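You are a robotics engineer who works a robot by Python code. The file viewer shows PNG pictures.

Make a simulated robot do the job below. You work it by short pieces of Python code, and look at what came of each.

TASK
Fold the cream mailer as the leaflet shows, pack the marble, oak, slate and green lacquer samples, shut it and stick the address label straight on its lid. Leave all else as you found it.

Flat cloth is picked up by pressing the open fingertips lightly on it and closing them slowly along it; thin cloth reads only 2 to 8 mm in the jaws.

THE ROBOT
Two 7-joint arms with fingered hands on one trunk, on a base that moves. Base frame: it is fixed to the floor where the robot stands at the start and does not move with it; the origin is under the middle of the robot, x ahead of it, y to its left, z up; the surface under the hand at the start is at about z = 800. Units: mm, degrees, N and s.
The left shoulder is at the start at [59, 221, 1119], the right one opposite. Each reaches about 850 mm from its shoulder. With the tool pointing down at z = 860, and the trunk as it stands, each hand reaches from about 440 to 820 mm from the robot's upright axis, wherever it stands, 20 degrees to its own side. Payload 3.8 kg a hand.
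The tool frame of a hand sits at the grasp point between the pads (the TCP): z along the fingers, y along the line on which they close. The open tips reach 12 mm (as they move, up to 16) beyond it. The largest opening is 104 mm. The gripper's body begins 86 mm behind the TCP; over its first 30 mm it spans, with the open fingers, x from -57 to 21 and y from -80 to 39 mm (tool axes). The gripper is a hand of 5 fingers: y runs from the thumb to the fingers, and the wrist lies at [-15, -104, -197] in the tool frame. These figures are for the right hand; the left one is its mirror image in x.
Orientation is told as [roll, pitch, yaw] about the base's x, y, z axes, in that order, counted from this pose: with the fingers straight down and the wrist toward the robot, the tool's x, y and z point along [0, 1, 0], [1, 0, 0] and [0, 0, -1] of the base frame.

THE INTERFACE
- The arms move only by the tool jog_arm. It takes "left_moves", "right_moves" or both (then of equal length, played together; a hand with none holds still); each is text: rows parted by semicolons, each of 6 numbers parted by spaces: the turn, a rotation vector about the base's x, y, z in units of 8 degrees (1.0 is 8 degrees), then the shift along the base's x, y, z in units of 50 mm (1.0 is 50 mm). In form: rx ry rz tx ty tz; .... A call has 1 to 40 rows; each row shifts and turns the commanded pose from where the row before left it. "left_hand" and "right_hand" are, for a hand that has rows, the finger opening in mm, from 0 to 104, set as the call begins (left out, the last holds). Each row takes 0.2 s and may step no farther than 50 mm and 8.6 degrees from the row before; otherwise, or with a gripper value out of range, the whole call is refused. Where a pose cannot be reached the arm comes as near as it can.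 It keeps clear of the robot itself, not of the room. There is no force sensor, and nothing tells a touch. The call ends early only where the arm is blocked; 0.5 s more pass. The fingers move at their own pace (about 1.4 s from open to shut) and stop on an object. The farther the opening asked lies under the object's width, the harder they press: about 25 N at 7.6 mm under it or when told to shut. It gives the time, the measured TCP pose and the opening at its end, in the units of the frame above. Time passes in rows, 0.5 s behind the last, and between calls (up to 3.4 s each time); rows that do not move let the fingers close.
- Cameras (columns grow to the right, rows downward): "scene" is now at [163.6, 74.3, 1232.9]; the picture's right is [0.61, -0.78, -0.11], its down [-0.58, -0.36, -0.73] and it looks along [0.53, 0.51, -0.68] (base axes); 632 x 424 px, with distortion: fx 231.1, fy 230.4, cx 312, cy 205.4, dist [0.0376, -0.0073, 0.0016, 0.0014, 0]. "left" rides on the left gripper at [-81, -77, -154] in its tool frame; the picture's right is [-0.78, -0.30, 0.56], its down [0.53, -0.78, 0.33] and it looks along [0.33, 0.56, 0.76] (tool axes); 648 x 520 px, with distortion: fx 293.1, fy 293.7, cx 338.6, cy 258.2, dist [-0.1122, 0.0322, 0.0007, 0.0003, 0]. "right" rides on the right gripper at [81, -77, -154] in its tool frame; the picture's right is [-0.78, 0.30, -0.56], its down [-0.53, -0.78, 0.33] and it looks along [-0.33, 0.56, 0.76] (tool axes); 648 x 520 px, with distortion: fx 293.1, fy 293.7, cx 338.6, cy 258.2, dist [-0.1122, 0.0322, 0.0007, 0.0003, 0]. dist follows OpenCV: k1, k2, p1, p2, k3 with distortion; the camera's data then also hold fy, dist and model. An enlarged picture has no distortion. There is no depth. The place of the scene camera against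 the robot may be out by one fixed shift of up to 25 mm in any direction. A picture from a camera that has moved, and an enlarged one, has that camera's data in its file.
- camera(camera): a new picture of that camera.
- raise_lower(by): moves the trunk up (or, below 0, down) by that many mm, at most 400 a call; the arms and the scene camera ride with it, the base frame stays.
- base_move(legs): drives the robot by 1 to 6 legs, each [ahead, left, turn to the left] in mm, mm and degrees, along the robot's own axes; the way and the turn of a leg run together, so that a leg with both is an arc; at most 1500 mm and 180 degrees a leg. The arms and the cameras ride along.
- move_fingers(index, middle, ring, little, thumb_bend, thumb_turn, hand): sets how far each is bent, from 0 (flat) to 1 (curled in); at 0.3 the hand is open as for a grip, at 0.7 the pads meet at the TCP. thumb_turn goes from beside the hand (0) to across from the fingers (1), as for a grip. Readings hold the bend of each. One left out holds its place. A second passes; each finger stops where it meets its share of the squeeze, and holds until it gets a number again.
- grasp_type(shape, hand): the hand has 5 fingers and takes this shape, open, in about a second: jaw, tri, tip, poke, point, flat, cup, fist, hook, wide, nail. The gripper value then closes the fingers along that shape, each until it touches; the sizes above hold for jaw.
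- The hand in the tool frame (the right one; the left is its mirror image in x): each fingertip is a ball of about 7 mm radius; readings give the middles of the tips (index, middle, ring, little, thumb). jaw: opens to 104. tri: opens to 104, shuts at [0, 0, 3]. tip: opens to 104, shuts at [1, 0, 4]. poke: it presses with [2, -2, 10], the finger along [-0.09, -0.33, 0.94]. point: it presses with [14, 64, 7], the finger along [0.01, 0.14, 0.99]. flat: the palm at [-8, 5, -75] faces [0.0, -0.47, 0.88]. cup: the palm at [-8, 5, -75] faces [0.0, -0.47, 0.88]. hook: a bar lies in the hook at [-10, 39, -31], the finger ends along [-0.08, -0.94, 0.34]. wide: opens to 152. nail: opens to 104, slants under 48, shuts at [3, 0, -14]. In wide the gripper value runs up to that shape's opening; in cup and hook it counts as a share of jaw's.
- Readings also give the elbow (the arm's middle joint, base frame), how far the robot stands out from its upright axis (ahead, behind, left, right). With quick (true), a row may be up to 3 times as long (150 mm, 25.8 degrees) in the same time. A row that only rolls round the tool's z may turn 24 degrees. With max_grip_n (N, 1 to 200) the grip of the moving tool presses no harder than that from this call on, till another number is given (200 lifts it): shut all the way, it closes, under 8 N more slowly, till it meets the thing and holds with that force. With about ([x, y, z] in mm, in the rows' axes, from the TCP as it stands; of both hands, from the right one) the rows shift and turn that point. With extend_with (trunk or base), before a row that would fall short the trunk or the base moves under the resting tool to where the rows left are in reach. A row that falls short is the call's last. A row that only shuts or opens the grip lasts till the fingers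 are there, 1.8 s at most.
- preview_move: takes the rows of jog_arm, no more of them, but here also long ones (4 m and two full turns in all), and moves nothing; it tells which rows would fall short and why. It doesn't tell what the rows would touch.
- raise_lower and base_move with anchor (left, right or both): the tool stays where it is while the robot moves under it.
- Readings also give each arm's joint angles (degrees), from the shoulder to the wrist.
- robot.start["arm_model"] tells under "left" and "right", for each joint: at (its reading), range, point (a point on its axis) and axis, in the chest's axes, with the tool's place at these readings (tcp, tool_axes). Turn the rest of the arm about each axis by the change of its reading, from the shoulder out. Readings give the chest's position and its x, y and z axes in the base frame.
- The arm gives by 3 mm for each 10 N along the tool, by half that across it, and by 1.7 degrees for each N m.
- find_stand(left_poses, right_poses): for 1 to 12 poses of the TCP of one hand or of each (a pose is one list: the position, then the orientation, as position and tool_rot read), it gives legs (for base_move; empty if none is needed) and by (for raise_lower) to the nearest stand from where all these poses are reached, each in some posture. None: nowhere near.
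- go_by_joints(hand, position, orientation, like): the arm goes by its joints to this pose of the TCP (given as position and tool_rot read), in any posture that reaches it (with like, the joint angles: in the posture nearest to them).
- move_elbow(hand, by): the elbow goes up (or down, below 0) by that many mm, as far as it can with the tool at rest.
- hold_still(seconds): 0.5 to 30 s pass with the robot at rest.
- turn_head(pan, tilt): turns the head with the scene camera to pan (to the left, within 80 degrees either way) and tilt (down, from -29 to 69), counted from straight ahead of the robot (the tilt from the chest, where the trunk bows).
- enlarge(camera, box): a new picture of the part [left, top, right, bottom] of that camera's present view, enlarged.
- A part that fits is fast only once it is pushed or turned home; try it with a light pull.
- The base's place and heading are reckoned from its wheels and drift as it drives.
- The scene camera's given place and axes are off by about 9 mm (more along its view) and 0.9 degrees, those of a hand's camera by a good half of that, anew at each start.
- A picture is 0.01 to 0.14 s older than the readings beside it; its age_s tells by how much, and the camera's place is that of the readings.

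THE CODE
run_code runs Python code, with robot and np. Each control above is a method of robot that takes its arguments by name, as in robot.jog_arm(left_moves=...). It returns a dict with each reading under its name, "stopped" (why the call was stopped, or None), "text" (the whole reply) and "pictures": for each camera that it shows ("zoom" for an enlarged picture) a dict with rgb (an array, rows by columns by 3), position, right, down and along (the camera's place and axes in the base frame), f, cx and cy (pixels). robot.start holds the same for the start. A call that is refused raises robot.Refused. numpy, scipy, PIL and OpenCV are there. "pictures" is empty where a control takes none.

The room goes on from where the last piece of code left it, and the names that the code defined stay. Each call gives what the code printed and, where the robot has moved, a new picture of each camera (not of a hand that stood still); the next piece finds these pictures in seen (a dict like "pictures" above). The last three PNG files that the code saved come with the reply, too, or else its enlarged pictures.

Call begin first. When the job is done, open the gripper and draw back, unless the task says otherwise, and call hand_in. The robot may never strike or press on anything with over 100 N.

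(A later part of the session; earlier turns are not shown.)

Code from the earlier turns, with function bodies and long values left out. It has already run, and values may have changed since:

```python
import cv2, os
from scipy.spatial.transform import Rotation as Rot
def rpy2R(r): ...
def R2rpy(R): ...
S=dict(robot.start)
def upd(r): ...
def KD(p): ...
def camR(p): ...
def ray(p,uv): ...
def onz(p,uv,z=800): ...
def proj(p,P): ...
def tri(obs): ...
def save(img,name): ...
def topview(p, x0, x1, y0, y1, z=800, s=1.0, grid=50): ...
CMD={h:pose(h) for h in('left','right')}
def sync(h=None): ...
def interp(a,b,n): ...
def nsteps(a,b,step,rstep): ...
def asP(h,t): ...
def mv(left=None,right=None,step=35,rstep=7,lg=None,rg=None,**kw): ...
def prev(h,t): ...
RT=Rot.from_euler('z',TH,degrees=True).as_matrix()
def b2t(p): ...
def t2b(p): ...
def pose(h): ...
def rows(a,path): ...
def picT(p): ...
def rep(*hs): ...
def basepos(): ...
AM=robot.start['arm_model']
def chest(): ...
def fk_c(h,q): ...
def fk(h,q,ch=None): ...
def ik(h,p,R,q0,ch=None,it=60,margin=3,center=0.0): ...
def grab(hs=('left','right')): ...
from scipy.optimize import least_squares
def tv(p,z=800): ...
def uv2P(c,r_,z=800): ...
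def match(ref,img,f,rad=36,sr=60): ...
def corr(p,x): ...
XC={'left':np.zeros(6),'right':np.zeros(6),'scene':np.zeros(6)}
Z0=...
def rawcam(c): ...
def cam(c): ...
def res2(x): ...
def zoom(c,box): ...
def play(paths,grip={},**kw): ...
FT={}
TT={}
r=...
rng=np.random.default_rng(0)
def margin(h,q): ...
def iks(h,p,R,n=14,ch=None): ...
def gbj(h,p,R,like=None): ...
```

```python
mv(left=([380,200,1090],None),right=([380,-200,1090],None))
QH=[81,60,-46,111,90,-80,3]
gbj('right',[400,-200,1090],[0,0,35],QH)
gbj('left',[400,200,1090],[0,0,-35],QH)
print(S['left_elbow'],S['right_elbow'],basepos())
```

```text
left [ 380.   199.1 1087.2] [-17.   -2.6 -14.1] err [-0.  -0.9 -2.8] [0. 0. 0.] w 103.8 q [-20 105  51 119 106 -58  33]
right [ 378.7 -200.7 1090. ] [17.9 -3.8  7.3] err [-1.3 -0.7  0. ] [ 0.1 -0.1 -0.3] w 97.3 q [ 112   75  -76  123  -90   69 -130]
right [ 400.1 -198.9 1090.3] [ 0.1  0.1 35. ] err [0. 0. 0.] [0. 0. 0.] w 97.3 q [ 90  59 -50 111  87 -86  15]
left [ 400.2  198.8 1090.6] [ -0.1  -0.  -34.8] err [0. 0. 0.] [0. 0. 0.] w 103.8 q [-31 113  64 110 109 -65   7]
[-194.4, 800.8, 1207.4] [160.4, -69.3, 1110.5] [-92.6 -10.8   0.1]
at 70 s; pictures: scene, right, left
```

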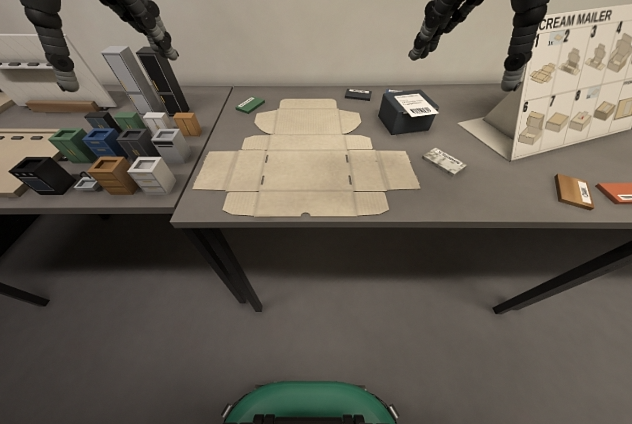

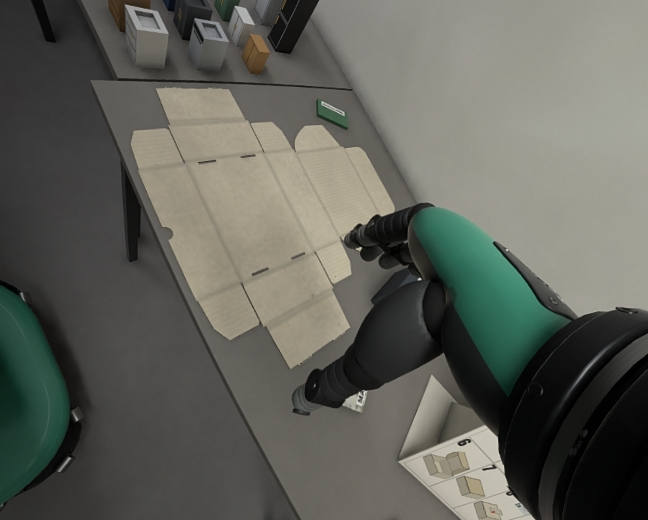

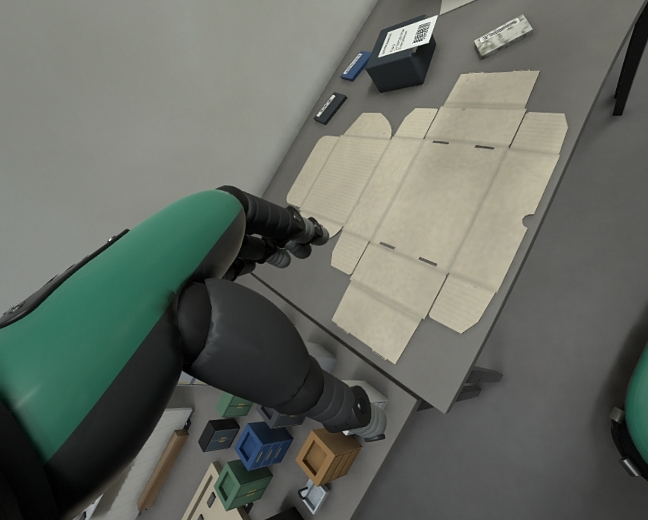

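```python
try:
    r=gbj('left',[430,220,1030],[0,0,-35],[76,50,-46,105,80,-80,8])
    print(r['text'][:200])
except robot.Refused as e: print(e)
print(b2t(S['left_elbow']))
```

```text
left [ 430.4  218.7 1030.4] [  0.    0.2 -35. ] err [0. 0. 0.] [0. 0. 0.] w 103.8 q [ 74  60 -38 108  82 -84   4]
time_s: 76.1
left_position: [226.3, 683.1, 1030.4]
left_tool_rot: [0.0, 0.2, -16.6]
left_grip_width: 103.8
left_shape: jaw
left_bend: [0.3, 0.3, 0.3, 0.3, 0.3, 0.97]
left_fingertips: [[-5.7, 58.3, 2.2
[ 119.4  453.2 1059.2]
at 76 s; pictures: scene, left
```

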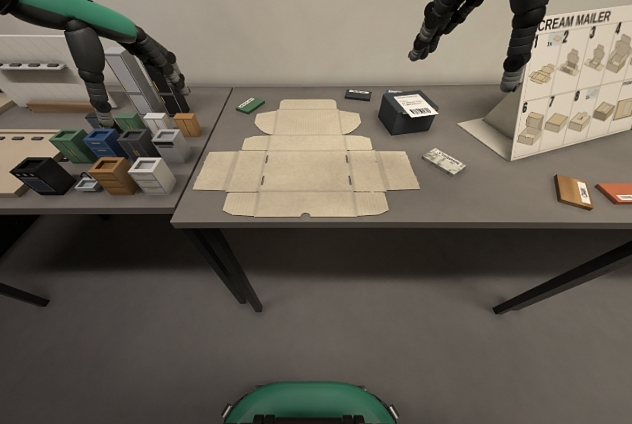

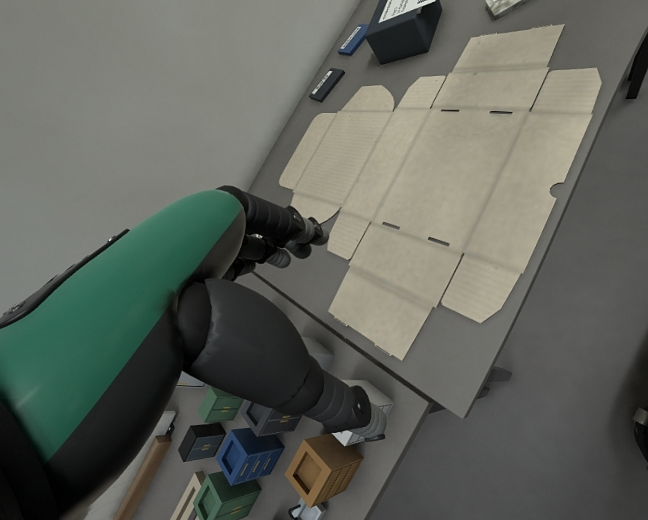

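```python
r=upd(robot.base_move(legs=[[70,0,0]])); sync(); print(basepos())
mv(right=([540,-80,1000],[0,0,0]))
# left: yaw -75, fingers tipped up
Rl=Rot.from_euler('z',-70,degrees=True).as_matrix()@rpy2R([0,-20,0])
mv(left=([470,110,900],Rl))
p=cam('left');print(p['position'],proj(p,pose('right')[0]))
```

```text
[-32.8 -14.9  -0.1]
right [ 538.6  -80.2 1000. ] [ 0.1  0.1 -0.2] err [-1.4 -0.2  0. ] [ 0.1  0.1 -0.2] w 97.3 q [ 93  33 -69 102  54 -92  62]
left [470.1 111.4 901. ] [ -0.1 -19.8 -70.1] err [0.1 1.4 1. ] [ 0.2  0.2 -0.1] w 103.8 q [ 45  57 -35 109 100 -56 -41]
[ 360.5  189.  1006.3] [[254.7 103.5]]
at 84 s; pictures: scene, right, left
```

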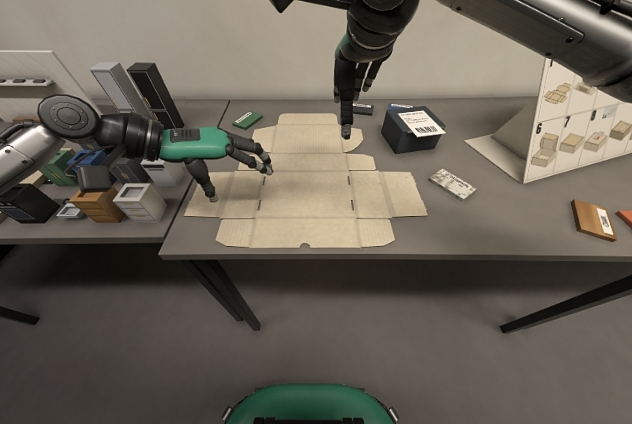

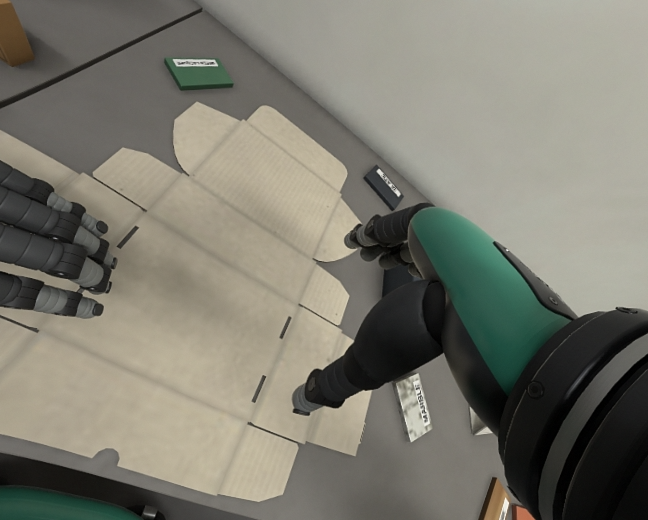

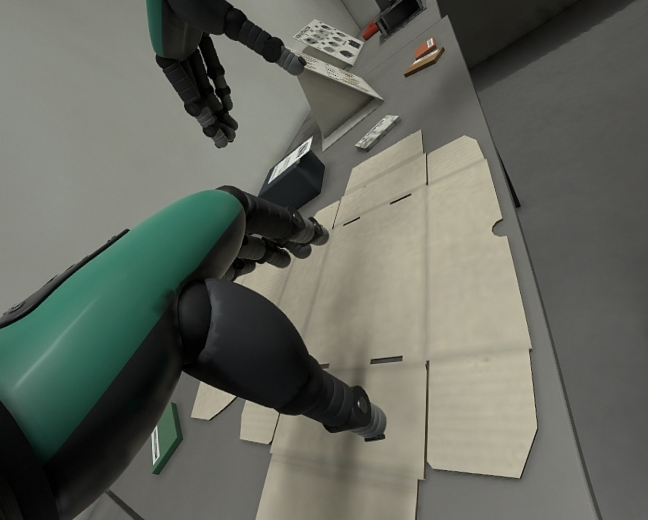

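```python
def planeview(p,O,ex,ey,a0,a1,b0,b1,s=3,grid=10,lab=20):
    # image right = ex (a), image down = ey (b)
    A,B=np.meshgrid(np.arange(a0,a1,1/s),np.arange(b0,b1,1/s))
    P=O+A.reshape(-1,1)*ex+B.reshape(-1,1)*ey
    Q=(P-p['position'])@camR(p).T;K,D=KD(p)
    zz=np.maximum(Q[:,2],1e-3); a=Q[:,0]/zz;b=Q[:,1]/zz;r2=a*a+b*b
    k=1+D[0]*r2+D[1]*r2**2
    u=K[0,0]*(a*k+2*D[2]*a*b+D[3]*(r2+2*a*a))+K[0,2]; v=K[1,1]*(b*k+D[2]*(r2+2*b*b)+2*D[3]*a*b)+K[1,2]
    bad=(Q[:,2]<=1)|(r2>3.5); u[bad]=-10;v[bad]=-10
    im=cv2.remap(np.ascontiguousarray(p['rgb']),u.reshape(A.shape).astype(np.float32),v.reshape(A.shape).astype(np.float32),cv2.INTER_CUBIC)
    ov=im.copy()
    for x in range(int(np.ceil(a0/grid)*grid),int(a1)+1,grid):
        c=int(round((x-a0)*s));cv2.line(ov,(c,0),(c,im.shape[0]),(0,255,255),1)
    for y in range(int(np.ceil(b0/grid)*grid),int(b1)+1,grid):
        c=int(round((y-b0)*s));cv2.line(ov,(0,c),(im.shape[1],c),(0,255,255),1)
    im=cv2.addWeighted(im,0.8,ov,0.2,0)
    for x in range(int(np.ceil(a0/lab)*lab),int(a1)+1,lab): cv2.putText(im,str(x),(int((x-a0)*s)+1,11),0,0.35,(255,255,0),1)
    for y in range(int(np.ceil(b0/lab)*lab),int(b1)+1,lab): cv2.putText(im,str(y),(1,int((y-b0)*s)-1),0,0.35,(255,255,0),1)
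    return im
def gam(im,g=0.6): return (255*(im/255.)**g).astype(np.uint8)
def zoomP(c,P,pad=5):
    p=rawcam(c);uv=proj(corr(p,XC[c]),P);H,W=p['rgb'].shape[:2]
    l,t=uv.min(0)-pad;r_,b=uv.max(0)+pad
    return zoom(c,[max(0,l),max(0,t),min(W,r_),min(H,b)])
def side(a0=-90,a1=130,b0=-120,b1=30,s=3,x=4):
    pp,R=pose('right');O=pp+R[:,0]*x
    z=zoomP('left',[O+R[:,1]*a+R[:,2]*b for a in(a0,a1) for b in(b0,b1)])
    im=gam(planeview(z,O,R[:,1],R[:,2],a0,a1,b0,b1,s=s))
    for t in S['right_fingertips']: cv2.circle(im,(int((t[1]-a0)*s),int((t[2]-b0)*s)),2,(255,0,0),-1)
    return im
def shape(h,sh,w=None,n=5):
    upd(robot.grasp_type(shape=sh,hand=h))
    if w is not None: play({h:[CMD[h]]*n},{h:w})
def still(t=0.5): return upd(robot.hold_still(seconds=t))
mv(right=([480,-70,925],[0,0,25]))
ims=[side()];print(S['right_fingertips'])
shape('right','nail',40);ims.append(side());print(S['right_fingertips'])
play({'right':[CMD['right']]*5},{'right':15});ims.append(side());print(S['right_fingertips'])
shape('right','point');still(1);ims.append(side());print(S['right_fingertips'])
shape('right','poke');still(1);ims.append(side());print(S['right_fingertips'])
shape('right','flat');still(1);ims.append(side());print(S['right_fingertips'])
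save(np.vstack([np.hstack(ims[:2]),np.hstack(ims[2:4]),np.hstack(ims[4:])]),'a.png')
```

```text
right [481.5 -69.8 924.8] [-0.  -0.4 25.1] err [ 1.5  0.2 -0.2] [ 0.2 -0.4  0.1] w 97.3 q [ 83  44 -72 117  56 -74  46]
[[6.3, 58.8, 3.0], [-11.7, 59.6, 4.3], [-28.1, 60.0, 0.3], [-42.9, 55.9, -17.2], [0.4, -60.6, 1.5]]
[[1.8, 27.1, -14.4], [-9.2, -4.2, -47.1], [-24.8, -6.7, -55.5], [-36.3, -8.3, -62.6], [2.2, -27.8, -14.0]]
[[2.7, 14.6, -14.2], [-9.2, -4.2, -47.1], [-24.8, -6.7, -55.5], [-36.6, -8.5, -62.0], [3.4, -17.0, -15.4]]
[[14.0, 63.3, -0.5], [-9.4, -7.2, -57.5], [-24.7, -9.4, -63.3], [-36.8, -9.5, -67.3], [18.1, 30.8, -26.7]]
[[2.1, 1.2, 2.8], [-9.4, -4.5, -47.7], [-25.4, -7.7, -56.3], [-37.2, -8.3, -62.4], [6.6, -2.3, -41.2]]
[[12.4, 95.9, -24.6], [-11.0, 105.4, -19.7], [-33.5, 97.6, -24.4], [-55.1, 74.6, -36.4], [40.2, 56.6, -47.3]]
at 100 s; pictures: scene, right, a.png
```

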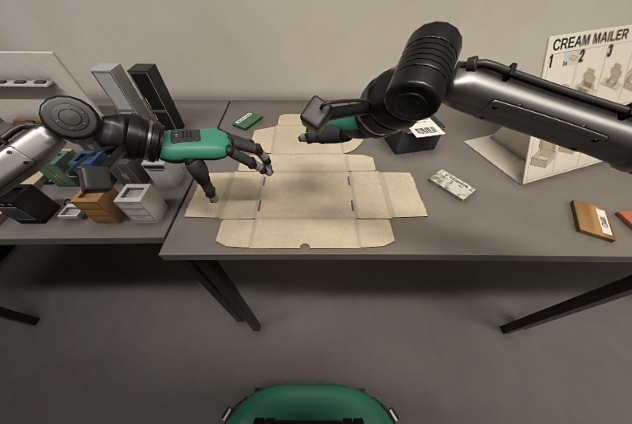

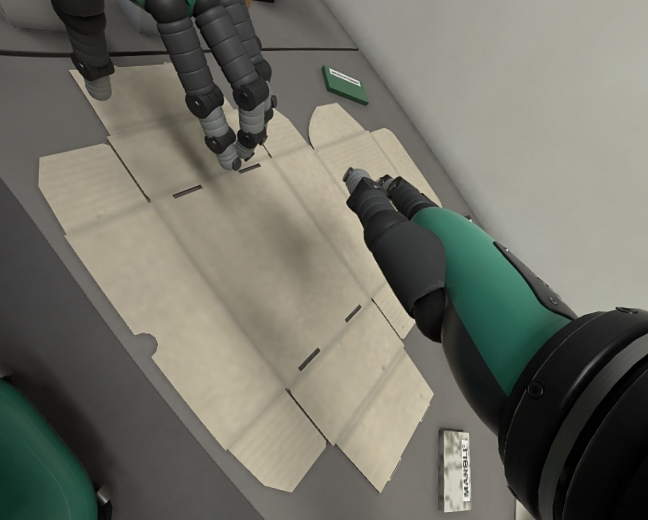

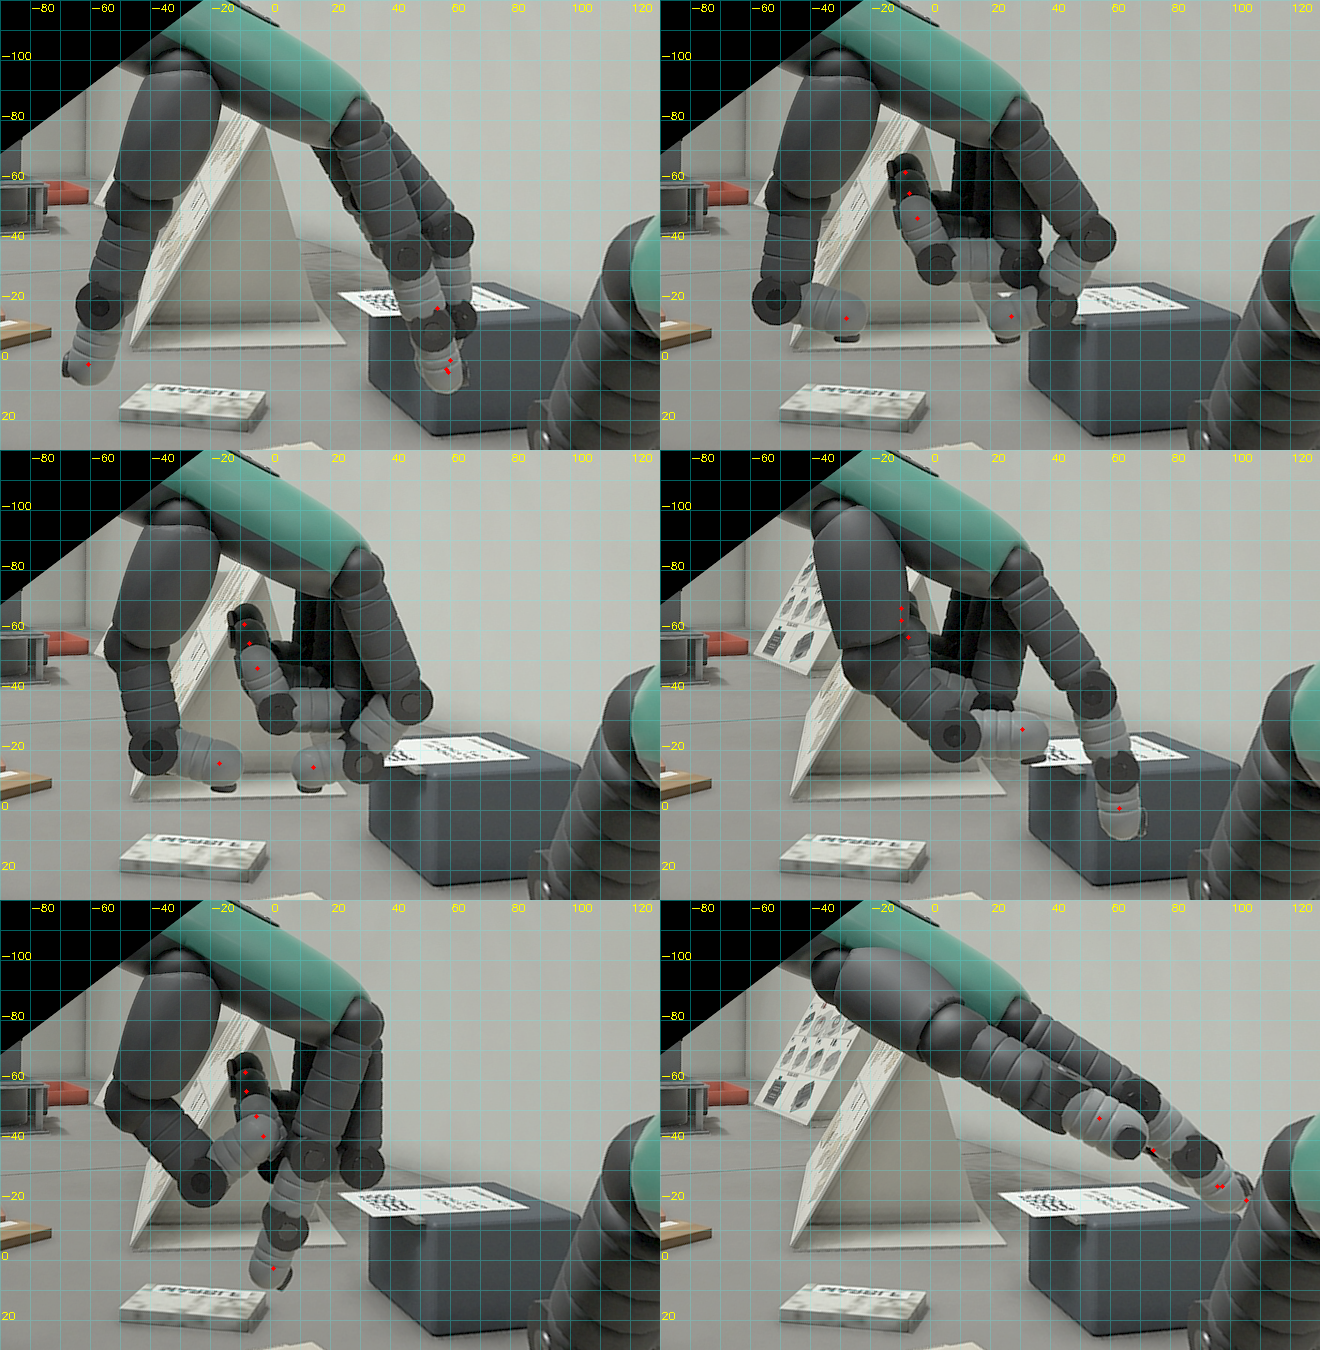

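```python
BX={'x':538.,'y':-11.,'a':0.,'z':Z0}
ANG=dict(F=0,B=0,FL=0,FR=0,BL=0,BR=0,L=0,R=0,L1=0,L2=0,R1=0,R2=0,lid=0,tuck=0,DL=0,DR=0)
def RB(): return Rot.from_euler('z',BX['a'],degrees=True).as_matrix()
def B2T(p): return np.array(p,float)@RB().T+[BX['x'],BX['y'],BX['z']]
def T2B(p): return (np.array(p,float)-[BX['x'],BX['y'],BX['z']])@RB()
def hinge(pt,ax,deg):
    R=Rot.from_rotvec(np.array(ax,float)*np.radians(deg)).as_matrix();M=np.eye(4);M[:3,:3]=R;pt=np.array(pt,float);M[:3,3]=pt-R@pt;return M
def panels(A=None):
    a=dict(ANG);a.update(A or {});P={}
    def add(n,M,pts): 
        q=np.c_[np.array(pts,float),np.zeros(len(pts)),np.ones(len(pts))];P[n]=(q@M.T)[:,:3]
    I=np.eye(4);add('base',I,[(-76,-113),(76,-113),(76,113),(-76,113)])
    MF=hinge([-76,0,0],[0,1,0],a['F']);add('F',MF,[(-76,-110),(-76,110),(-151,110),(-151,10),(-140,0),(-151,-10),(-151,-110)])
    MB=hinge([76,0,0],[0,-1,0],a['B']);add('B',MB,[(76,-110),(76,110),(150,110),(150,-110)])
    ML=MB@hinge([150,0,0],[0,-1,0],a['lid']);add('lid',ML,[(150,-101),(150,101),(300,101),(300,-101)])
    add('tuck',ML@hinge([300,0,0],[0,-1,0],a['tuck']),[(300,-97),(300,97),(350,97),(364,91),(370,77),(370,-77),(364,-91),(350,-97)])
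    for s,n in((1,'L'),(-1,'R')):
        add('F'+n,MF@hinge([0,s*110,0],[s,0,0],a['F'+n]),[(-79,s*110),(-79,s*178),(-83,s*181.5),(-133,s*181.5),(-145,s*157),(-149,s*110)])
        add('B'+n,MB@hinge([0,s*110,0],[s,0,0],a['B'+n]),[(79,s*110),(79,s*178),(83,s*181.5),(133,s*181.5),(145,s*157),(149,s*110)])
        M=hinge([0,s*113,0],[s,0,0],a[n]);add(n,M,[(-77,s*113),(77,s*113),(77,s*187.5),(-77,s*187.5)])
        M=M@hinge([0,s*187.5,0],[s,0,0],a[n+'1']);add(n+'1',M,[(-74,s*187.5),(74,s*187.5),(74,s*194),(-74,s*194)])
        M=M@hinge([0,s*194,0],[s,0,0],a[n+'2']);add(n+'2',M,[(-74,s*194),(74,s*194),(70.5,s*266),(-70.5,s*266)])
        add('D'+n,ML@hinge([0,s*101,0],[s,0,0],a['D'+n]),[(154,s*101),(157,s*114),(168,s*130),(190,s*149),(217,s*167),(271,s*167),(294,s*101)])
        for k,x in(('a',40),('b',-40)): add('s'+n+k,I,[(x-16,s*104),(x+16,s*104),(x+16,s*108.7),(x-16,s*108.7)])
    return P
def overlay(p,A=None,k=2,only=None,g=1):
    im=cv2.resize(gam(p['rgb'],g),None,fx=k,fy=k,interpolation=cv2.INTER_CUBIC)
    for n,pts in panels(A).items():
        if only and n not in only: continue
        T=B2T(pts);T=np.concatenate([np.linspace(T[i],T[(i+1)%len(T)],6) for i in range(len(T))])
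        Q=(T-p['position'])@camR(p).T
        if Q[:,2].min()<20 or (np.hypot(Q[:,0],Q[:,1])/Q[:,2]).max()>1.9: continue
        uv=(proj(p,T)+0.5)*k-0.5
        cv2.polylines(im,[np.int32(uv*8)],True,(255,0,0),1,cv2.LINE_AA,3)
    return im
def zbox(c,lo=(-160,-280,0),hi=(380,280,0),pad=5):
    return zoomP(c,B2T([[x,y,z] for x in(lo[0],hi[0]) for y in(lo[1],hi[1]) for z in(lo[2],hi[2])]),pad)
def bview(p,x0=-160,x1=160,y0=-280,y1=280,z=0,s=2,grid=10):
    # picture: right = -y_B , down = -x_B ; labels are (-y,-x)
    return planeview(p,B2T([0,0,z]),-RB()[:,1],-RB()[:,0],-y1,-y0,-x1,-x0,s=s,grid=grid)
def slots(p,sr=14,verbose=True):
    out=[]
    for sx in(40,-40):
        for sy in(106.3,-106.3):
            s=4;A,Bm=np.meshgrid(np.arange(-sr-8,sr+8,1/s),np.arange(-sr-22,sr+22,1/s))
            P=B2T(np.c_[sx+Bm.ravel(),sy+A.ravel(),np.zeros(A.size)]);uv=proj(p,P).astype(np.float32)
            g=cv2.remap(cv2.cvtColor(p['rgb'],cv2.COLOR_RGB2GRAY),uv[:,0].reshape(A.shape),uv[:,1].reshape(A.shape),cv2.INTER_CUBIC)
            T=np.full((40*s,11*s),200,np.uint8);T[4*s:36*s,13:31]=60;T=cv2.GaussianBlur(T,(0,0),2)
            m=cv2.matchTemplate(g,T,cv2.TM_CCOEFF_NORMED);_,sc,_,(a,b)=cv2.minMaxLoc(m)
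            q=np.array([sx+Bm[b,0]+(40*s-1)/2/s,sy+A[0,a]+(11*s-1)/2/s])
            if verbose: print((sx,sy),round(sc,2),q)
            if sc>0.75: out.append(((sx,sy),B2T([*q,0])[:2]))
    return out
def fitB(o):
    A=np.array([a for a,b in o]);Bq=np.array([b for a,b in o])
    def f(x):
        c,s=np.cos(np.radians(x[2])),np.sin(np.radians(x[2]));return (A@np.array([[c,s],[-s,c]])+x[:2]-Bq).ravel()
    s=least_squares(f,[BX['x'],BX['y'],BX['a']]);BX['x'],BX['y'],BX['a']=s.x;print('box',s.x,'res',np.abs(s.fun).max().round(2))
shape('right','jaw')
mv(left=([470,200,1000],[0,0,-40]),right=([470,-200,1000],[0,0,40]))
o=[]
for c in('left','right'): o+=slots(zbox(c,(-80,-120,0),(80,120,0)))
fitB(o)
z=zbox('scene');slots(z);save(overlay(z),'a.png')
```

```text
left [ 469.5  199.7 1000. ] [ -0.4   0.1 -39.8] err [-0.5 -0.3  0. ] [-0.2  0.3  0.2] w 103.8 q [ 66  64 -37 115  84 -78   3]
right [ 470.9 -200.3  998.6] [-0.  -0.5 40.2] err [ 0.9 -0.3 -1.4] [ 0.3 -0.4  0.2] w 99.0 q [ 85  66 -60 116  87 -70   8]
(40, 106.3) 0.92 [ 40.6 107.9]
(40, -106.3) 0.94 [  40.6 -103.9]
(-40, 106.3) 0.91 [-39.6 107.7]
(-40, -106.3) 0.94 [ -39.6 -104.2]
(40, 106.3) 0.93 [ 40.1 106.9]
(40, -106.3) 0.93 [  39.9 -105.4]
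(-40, 106.3) 0.93 [-40.6 107.2]
(-40, -106.3) 0.92 [ -40.9 -105.2]
box [538.1  -9.6  -0. ] res 1.02
(40, 106.3) 0.96 [ 40.4 107.4]
(40, -106.3) 0.96 [  40.6 -104.7]
(-40, 106.3) 0.95 [-40.4 107.4]
(-40, -106.3) 0.96 [ -39.9 -104.9]
at 102 s; pictures: scene, right, left, a.png
```

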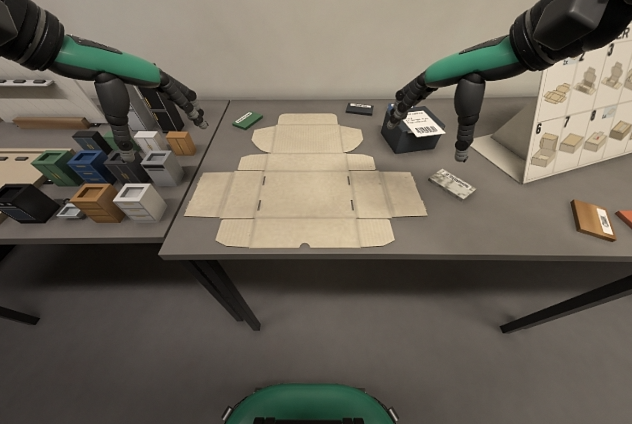

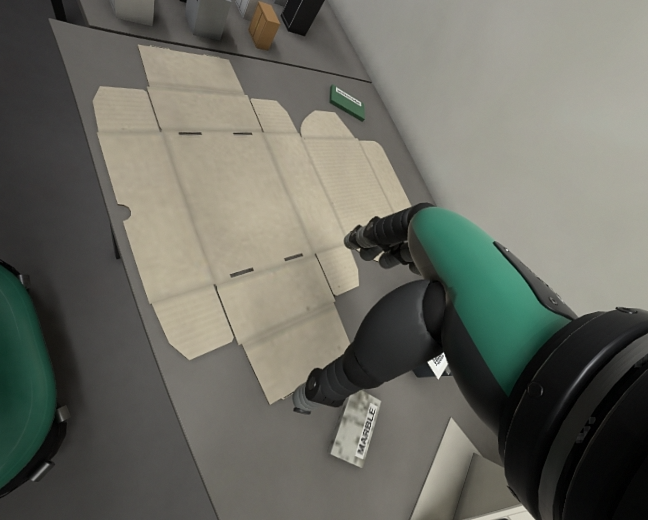

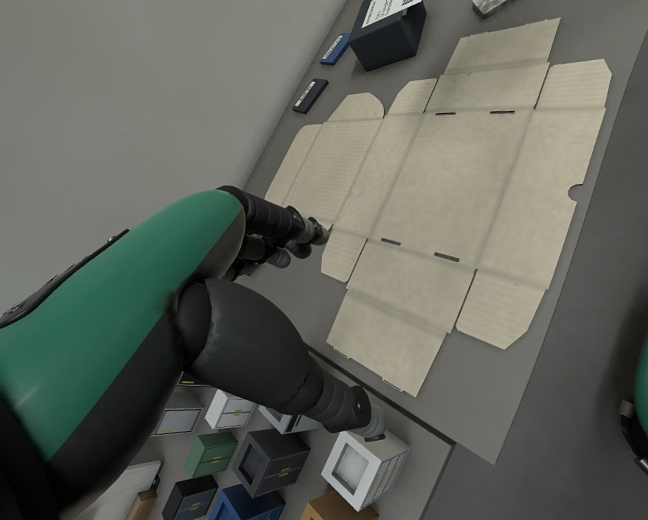

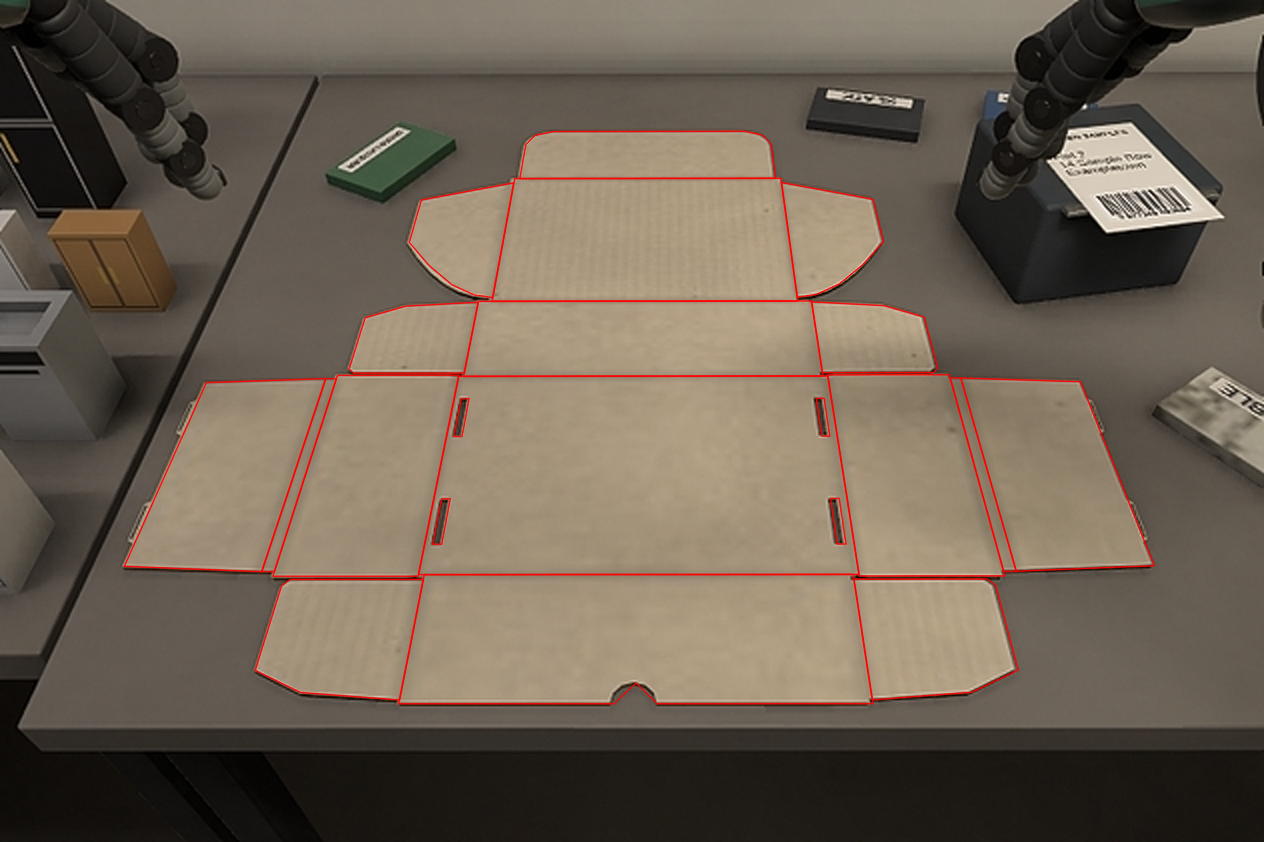

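```python
REF0={'scene':cam('scene')}
def tips(h):
    p,R=pose(h);return np.array(S[h+'_fingertips'])@R.T+p
mv(right=([420,-260,1000],[0,0,30]))
mv(left=(B2T([15,0,80]),[0,0,-75]))
mv(left=(B2T([15,0,20]),None),step=15)
for z in(17,15,13,11,9.5,8):
    mv(left=(B2T([15,0,z]),None)); print(z,tips('left')[:,2],np.array(S['left_fingertips'])[[0,1,4]].ravel())
```

```text
right [ 421.  -259.5  998.6] [ 0.  -0.3 30.1] err [ 1.   0.5 -1.4] [ 0.2 -0.3  0.1] w 99.0 q [ 82  84 -57 127  89 -67  14]
left [551.8  -9.2 883.8] [ -0.2  -0.1 -75.2] err [-1.3  0.4 -0.4] [-0.1  0.2 -0.2] w 103.8 q [ 73  22 -55  77  79 -74 -33]
left [552.7  -8.5 823.5] [ -0.3  -0.1 -75.2] err [-0.4  1.1 -0.7] [-0.2  0.3 -0.2] w 103.8 q [ 68  22 -56  74  77 -69 -37]
left [550.6  -9.6 821.5] [ -0.3  -0.1 -75.1] err [-2.4  0.   0.3] [-0.2  0.3 -0.1] w 103.8 q [ 68  22 -56  74  77 -69 -37]
17 [819.4 818.3 821.3 840.2 819.5] [ -5.7  58.3   2.2  10.6  60.    3.2  -0.2 -59.1   1.9]
left [552.3  -9.  819.1] [ -0.3  -0.1 -75.2] err [-0.8  0.6 -0.1] [-0.2  0.3 -0.2] w 103.8 q [ 68  21 -56  74  77 -68 -37]
15 [817.  815.9 818.9 837.8 817.1] [ -5.7  58.3   2.2  10.6  60.    3.2  -0.2 -59.1   1.9]
left [552.9  -9.7 817.2] [ -0.3  -0.1 -75.2] err [-0.2 -0.1  0. ] [-0.2  0.3 -0.2] w 103.8 q [ 67  21 -56  73  77 -68 -37]
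13 [815.1 814.  817.  835.9 815.2] [ -5.7  58.3   2.2  10.6  60.    3.2  -0.2 -59.1   1.9]
left [552.   -9.6 816.5] [ -0.3  -0.1 -75.2] err [-1.1  0.   1.3] [-0.2  0.3 -0.2] w 103.8 q [ 67  21 -56  73  77 -68 -37]
11 [814.4 813.3 816.3 835.2 814.5] [ -5.7  58.3   2.2  10.6  60.    3.2  -0.2 -59.1   1.9]
left [553.1  -9.9 813.7] [ -0.3  -0.2 -75.1] err [-0.  -0.2  0. ] [-0.3  0.2 -0.1] w 103.8 q [ 67  21 -56  73  77 -68 -38]
9.5 [811.7 810.7 813.6 832.5 811.6] [ -5.7  58.3   2.2  10.6  60.    3.2  -0.2 -59.1   1.9]
left [553.3 -10.1 813.5] [ -0.1  -0.3 -75.2] err [ 0.3 -0.4  1.3] [-0.3  0.  -0.2] w 103.6 q [ 67  21 -56  73  77 -68 -38]
8 [811.6 810.6 813.6 832.5 811.3] [ -5.7  58.3   2.2  10.6  60.    3.2  -0.2 -59.1   1.9]
at 110 s; pictures: scene, right, left
```

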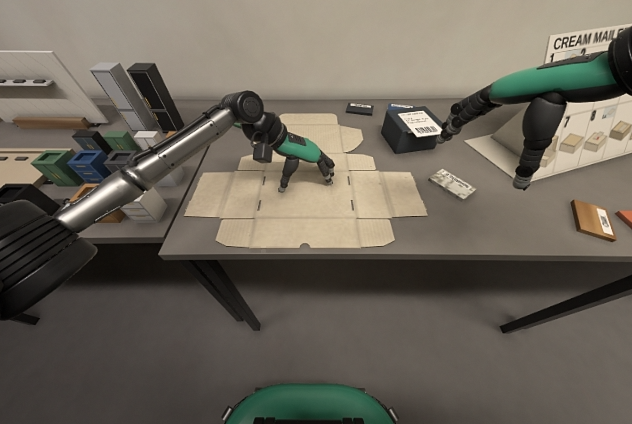

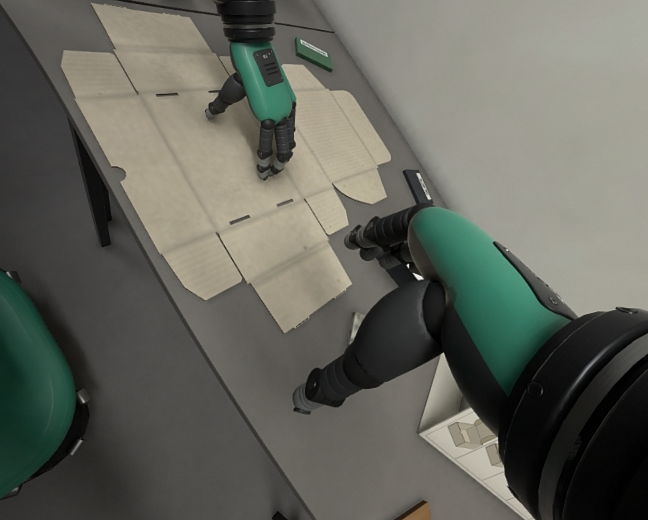

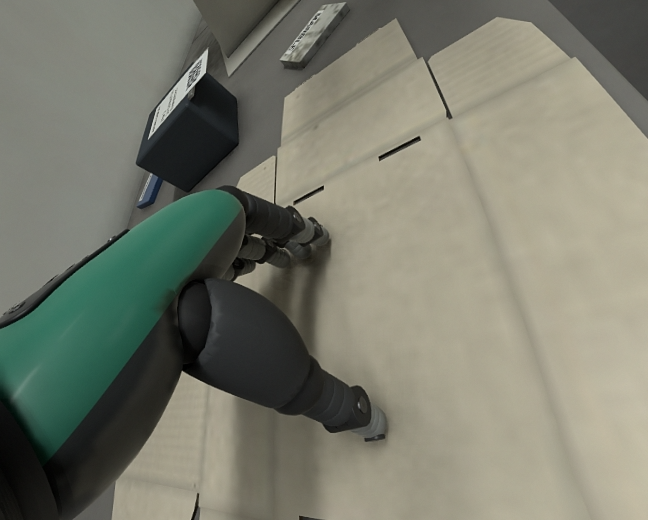

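```python
mv(left=(B2T([15,0,6]),None))
mv(left=(B2T([15-35,0,6]),None),step=6)
BX['x']-=35
z=zbox('right',(-80,-120,0),(80,120,0));fitB(slots(z))
save(overlay(zbox('scene')),'a.png')
```

```text
left [552.4 -10.2 813.3] [ -0.1  -0.6 -75.1] err [-0.6 -0.6  3.1] [-0.6 -0.1 -0.1] w 103.5 q [ 67  22 -56  73  77 -68 -38]
left [519.4 -10.1 813.7] [  0.   -0.7 -74.9] err [ 1.3 -0.4  3.5] [-0.7 -0.2  0.1] w 104.4 q [ 63  26 -56  84  75 -67 -32]
(40, 106.3) 0.23 [47.6 98.4]
(40, -106.3) 0.65 [  31.1 -114.7]
(-40, 106.3) 0.37 [-24.1 103.7]
(-40, -106.3) 0.36 [ -24.1 -107.9]
Traceback (most recent call last):
  File "code29", line 5, in <module>
    z=zbox('right',(-80,-120,0),(80,120,0));fitB(slots(z))
                                            ~~~~^^^^^^^^^^
  File "code27", line 59, in fitB
    s=least_squares(f,[BX['x'],BX['y'],BX['a']]);BX['x'],BX['y'],BX['a']=s.x;print('box',s.x,'res',np.abs(s.fun).max().round(2))
  File "code27", line 58, in f
    c,s=np.cos(np.radians(x[2])),np.sin(np.radians(x[2]));return (A@np.array([[c,s],[-s,c]])+x[:2]-Bq).ravel()
                                                                  ~^~~~~~~~~~~~~~~~~~~~~~~~~
ValueError: matmul: Input operand 1 has a mismatch in its core dimension 0, with gufunc signature (n?,k),(k,m?)->(n?,m?) (size 2 is different from 0)
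at 112 s; pictures: scene, left, 160_zoom.png
```

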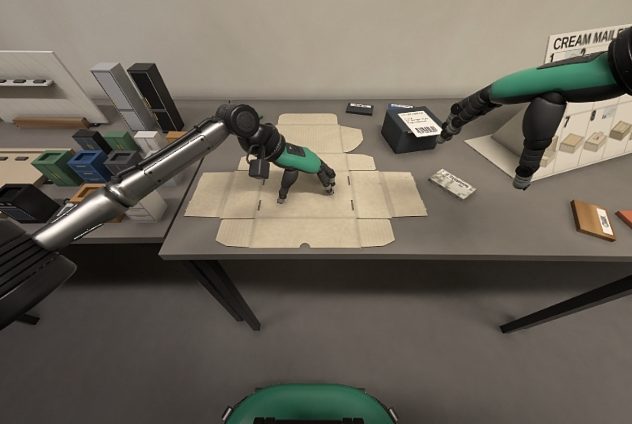

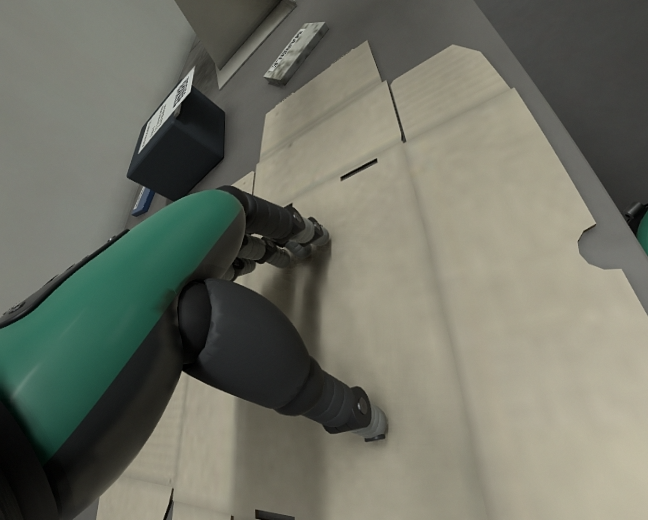

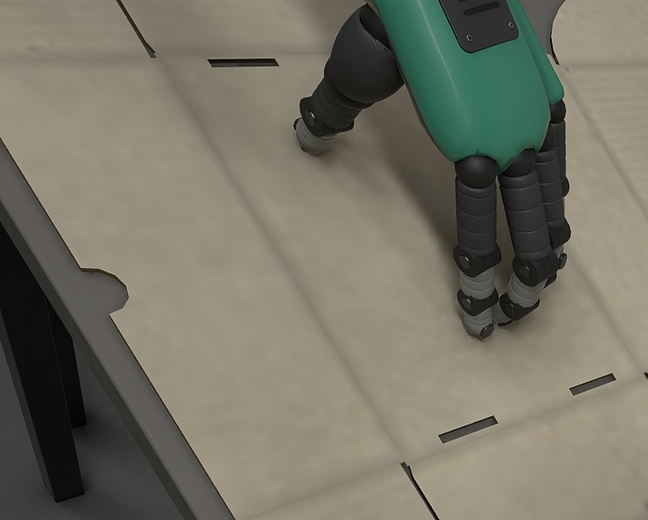

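```python
BX['x']+=35
mv(left=(B2T([-20,0,20]),None));mv(left=(B2T([25,15,20]),None));mv(left=(B2T([25,15,6.5]),None),step=5)
shape('right','nail',44)
print(S['right_fingertips'])
def tipat(h,i,P,R,off=(0,0,0)):
    R=np.array(R,float); R=rpy2R(R) if R.shape==(3,) else R
    return (np.array(P,float)-R@(np.array(S[h+'_fingertips'][i])+off),R)
mv(right=tipat('right',4,B2T([-165,-60,50]),[0,0,10]))
upd(robot.move_fingers(index=1.0,hand='right'));still(1);print(S['right_fingertips'],S['right_bend'])
mv(right=tipat('right',4,B2T([-162,-60,14]),[0,0,10]),step=12)
z=zoomP('right',B2T([[-190,-90,0],[-120,-30,30]]));save(gam(z['rgb'],.7),'a.png')
```

```text
left [517.5  -9.  825.2] [ -0.3  -0.2 -75.1] err [-0.5  0.6  1. ] [-0.3  0.2 -0.1] w 103.2 q [ 64  26 -56  85  75 -69 -31]
left [562.5   5.6 825.6] [ -0.3  -0.1 -75.2] err [-0.5  0.3  1.4] [-0.2  0.3 -0.2] w 103.6 q [ 69  22 -56  71  79 -69 -40]
left [563.1   6.5 813.3] [ -0.1  -0.7 -75.1] err [0.1 1.1 2.6] [-0.7 -0.1 -0.1] w 103.0 q [ 68  22 -56  71  79 -68 -41]
[[2.2, 28.9, -13.7], [-8.7, -4.6, -47.1], [-24.4, -6.7, -54.7], [-35.6, -7.2, -61.8], [0.5, -30.2, -14.9]]
right [403.1 -64.4 839.7] [ 0.2 -0.1 10.1] err [0.2 0.4 0.4] [ 0.2 -0.1  0.1] w 43.9 q [ 72  44 -80 130  33 -84  73]
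[[4.8, -8.8, -53.9], [-8.7, -4.6, -47.1], [-24.4, -6.7, -54.7], [-35.6, -7.2, -61.8], [0.5, -30.2, -14.9]] [0.98, 0.93, 0.95, 0.96, 0.4, 1.0]
right [405.8 -64.4 803.2] [ 0.1 -0.2 10.3] err [-0.   0.4 -0.1] [ 0.1 -0.2  0.3] w 33.8 q [ 68  44 -82 127  28 -80  73]
at 124 s; pictures: scene, right, left, a.png
```

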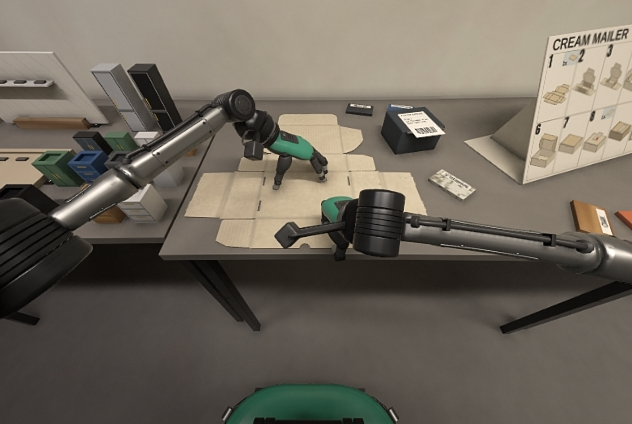

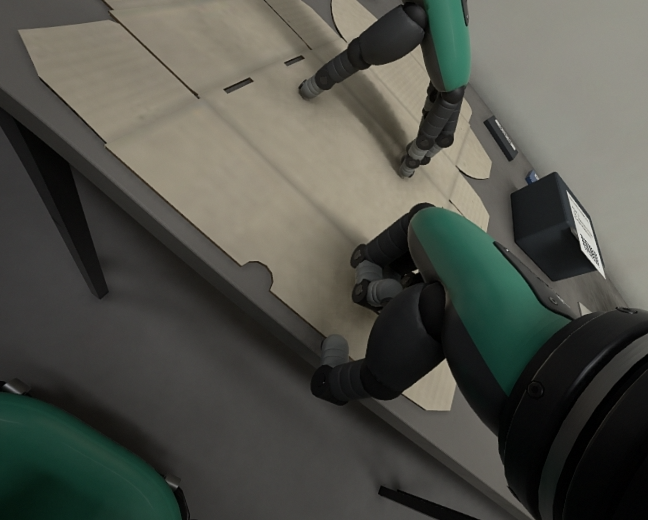

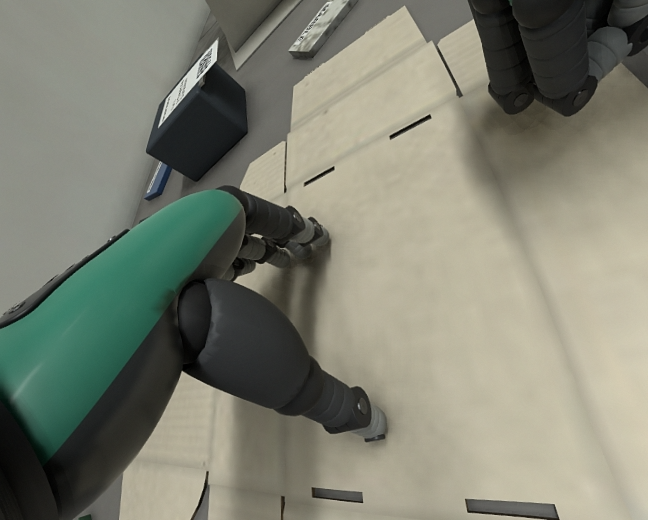

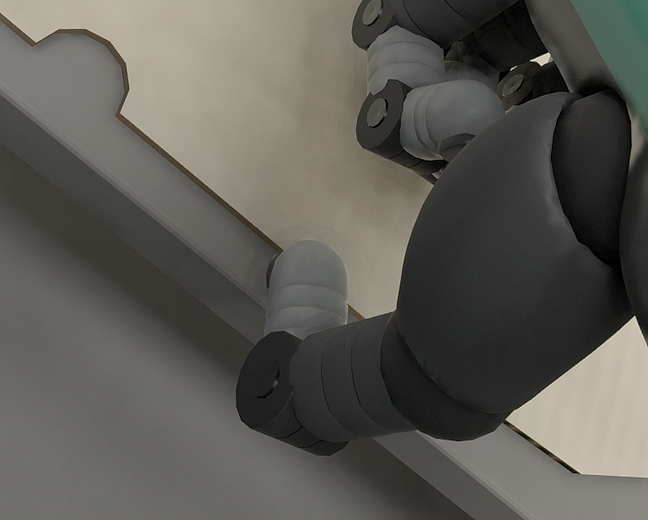

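```python
Rn=rpy2R([0,4,5])
TH0=np.array(S['right_fingertips'][4])
def at(P,R,t): return (np.array(P,float)-R@np.array(t,float),R)
for z in(11,9,7.5,6,5):
    mv(right=at(B2T([-160,-60,z]),Rn,TH0)); print(z,T2B(tips('right')[4]))
for x in(-157,-154,-151):
    mv(right=at(B2T([x,-60,5]),Rn,TH0),step=1.5); print(x,T2B(tips('right')[4]))
z=zoomP('right',B2T([[-175,-75,0],[-130,-25,25]]));save(gam(z['rgb'],.7),'a.png')
```

```text
right [407.5 -68.6 798.7] [0.  4.1 5.1] err [ 0.4 -1.1  0.5] [-0.   0.1  0.1] w 33.8 q [ 68  42 -81 124  32 -84  75]
11 [-159.5  -61.2   11.5]
right [406.7 -68.4 797.4] [0.  4.  5.3] err [-0.3 -0.9  1.2] [-0.   0.   0.3] w 33.8 q [ 68  42 -81 124  32 -84  75]
9 [-160.3  -61.    10.2]
right [406.1 -68.7 794.9] [0.  4.  5.3] err [-1.  -1.2  0.2] [-0.   0.   0.3] w 33.8 q [ 68  42 -81 124  32 -84  75]
7.5 [-161.   -61.3    7.7]
right [407.5 -68.3 793. ] [0.  4.  5.3] err [ 0.4 -0.8 -0.2] [-0.   0.   0.3] w 33.8 q [ 68  42 -81 124  31 -83  75]
6 [-159.6  -61.     5.8]
right [407.5 -68.3 793. ] [0.  4.  5.3] err [ 0.4 -0.8  0.8] [-0.   0.   0.3] w 33.8 q [ 68  42 -81 124  31 -83  75]
5 [-159.6  -61.     5.8]
right [409.9 -68.7 792.6] [0.  4.1 5.3] err [-0.2 -1.2  0.4] [-0.   0.1  0.3] w 33.9 q [ 68  42 -81 123  32 -83  75]
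-157 [-157.1  -61.3    5.4]
right [411.3 -69.2 792.4] [0.  4.1 5.3] err [-1.8 -1.7  0.2] [-0.   0.1  0.3] w 35.9 q [ 68  42 -81 122  32 -83  75]
-154 [-156.8  -60.1    4.7]
right [415.5 -67.5 791.7] [0.  4.1 5.3] err [-0.5 -0.  -0.5] [-0.   0.1  0.3] w 36.3 q [ 68  41 -81 122  32 -82  74]
-151 [-152.6  -58.4    4. ]
at 129 s; pictures: scene, right, a.png
```

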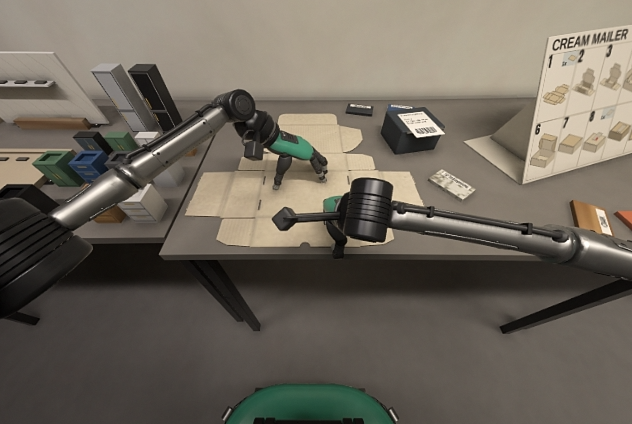

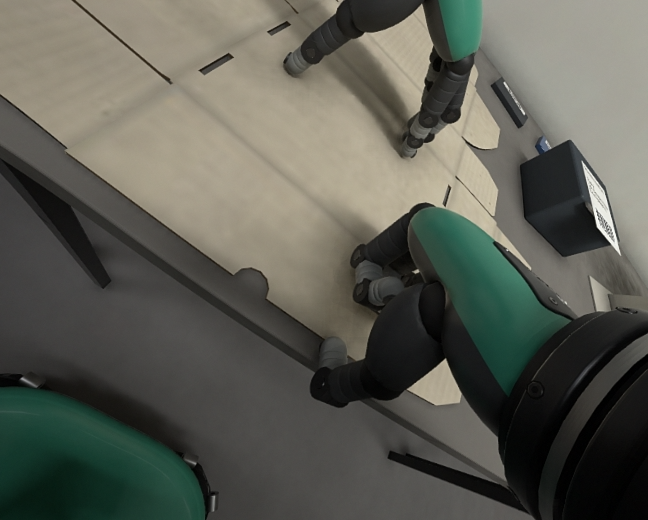

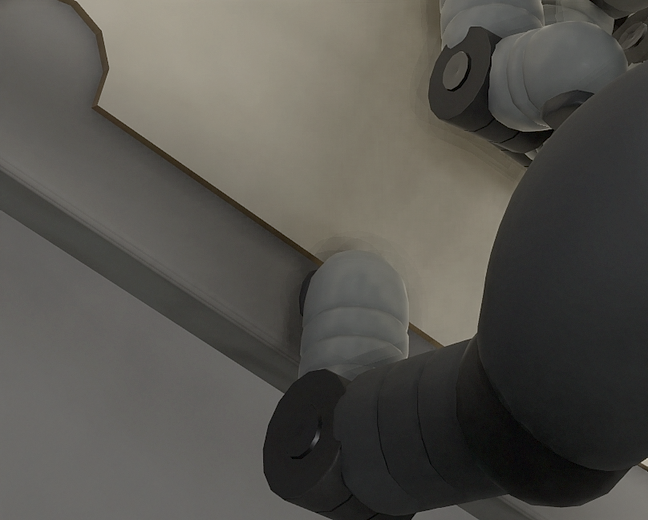

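```python
def loc(cs=('scene','left','right'),sr=14,verbose=False):
    o=[]
    for c in cs:
        try: o+=slots(zbox(c,(-80,-125,0),(80,125,0)),sr=sr,verbose=verbose)
        except Exception as e: print(c,e)
    if len({a for a,b in o})>=2: fitB(o)
    else: print('no fix',o)
loc(verbose=True)
t=T2B(tips('right')[4]);print(t,T2B(CMD['right'][0]+Rn@TH0))
c0=T2B(CMD['right'][0]+Rn@TH0)
path=[at(B2T(c0+[75*(1-np.cos(np.radians(a)))+0.5,0,75*np.sin(np.radians(a))]),Rn,TH0) for a in np.arange(1,13,1.5)]
play({'right':path});rep('right')
z=zoomP('right',B2T([[-175,-75,0],[-130,25,25]]));save(gam(z['rgb'],.7),'a.png')
```

```text
(40, 106.3) 0.86 [ 42.6 107.2]
(40, -106.3) 0.9 [  43.4 -104.9]
(-40, 106.3) 0.91 [-37.9 106.9]
(-40, -106.3) 0.25 [-28.1 -92.4]
(40, 106.3) 0.84 [ 43.9 103.9]
(40, -106.3) 0.96 [  43.6 -108.7]
(-40, 106.3) 0.35 [-25.9 111.4]
(-40, -106.3) 0.96 [ -36.6 -109.2]
(40, 106.3) 0.88 [ 41.1 104.2]
(40, -106.3) 0.93 [  41.6 -106.2]
(-40, 106.3) 0.92 [-38.6 104.2]
(-40, -106.3) 0.18 [ -24.9 -122.4]
box [540.7 -10.7   0.2] res 2.25
[-155.4  -56.7    4. ] [-153.9  -58.3    5. ]
right [419.6 -68.1 807.6] [0.  3.9 5.2] err [ 1.5 -0.6  0.4] [ 0.  -0.1  0.2] w 35.4 q [ 70  41 -80 122  34 -84  74]
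at 131 s; pictures: scene, right, a.png
```

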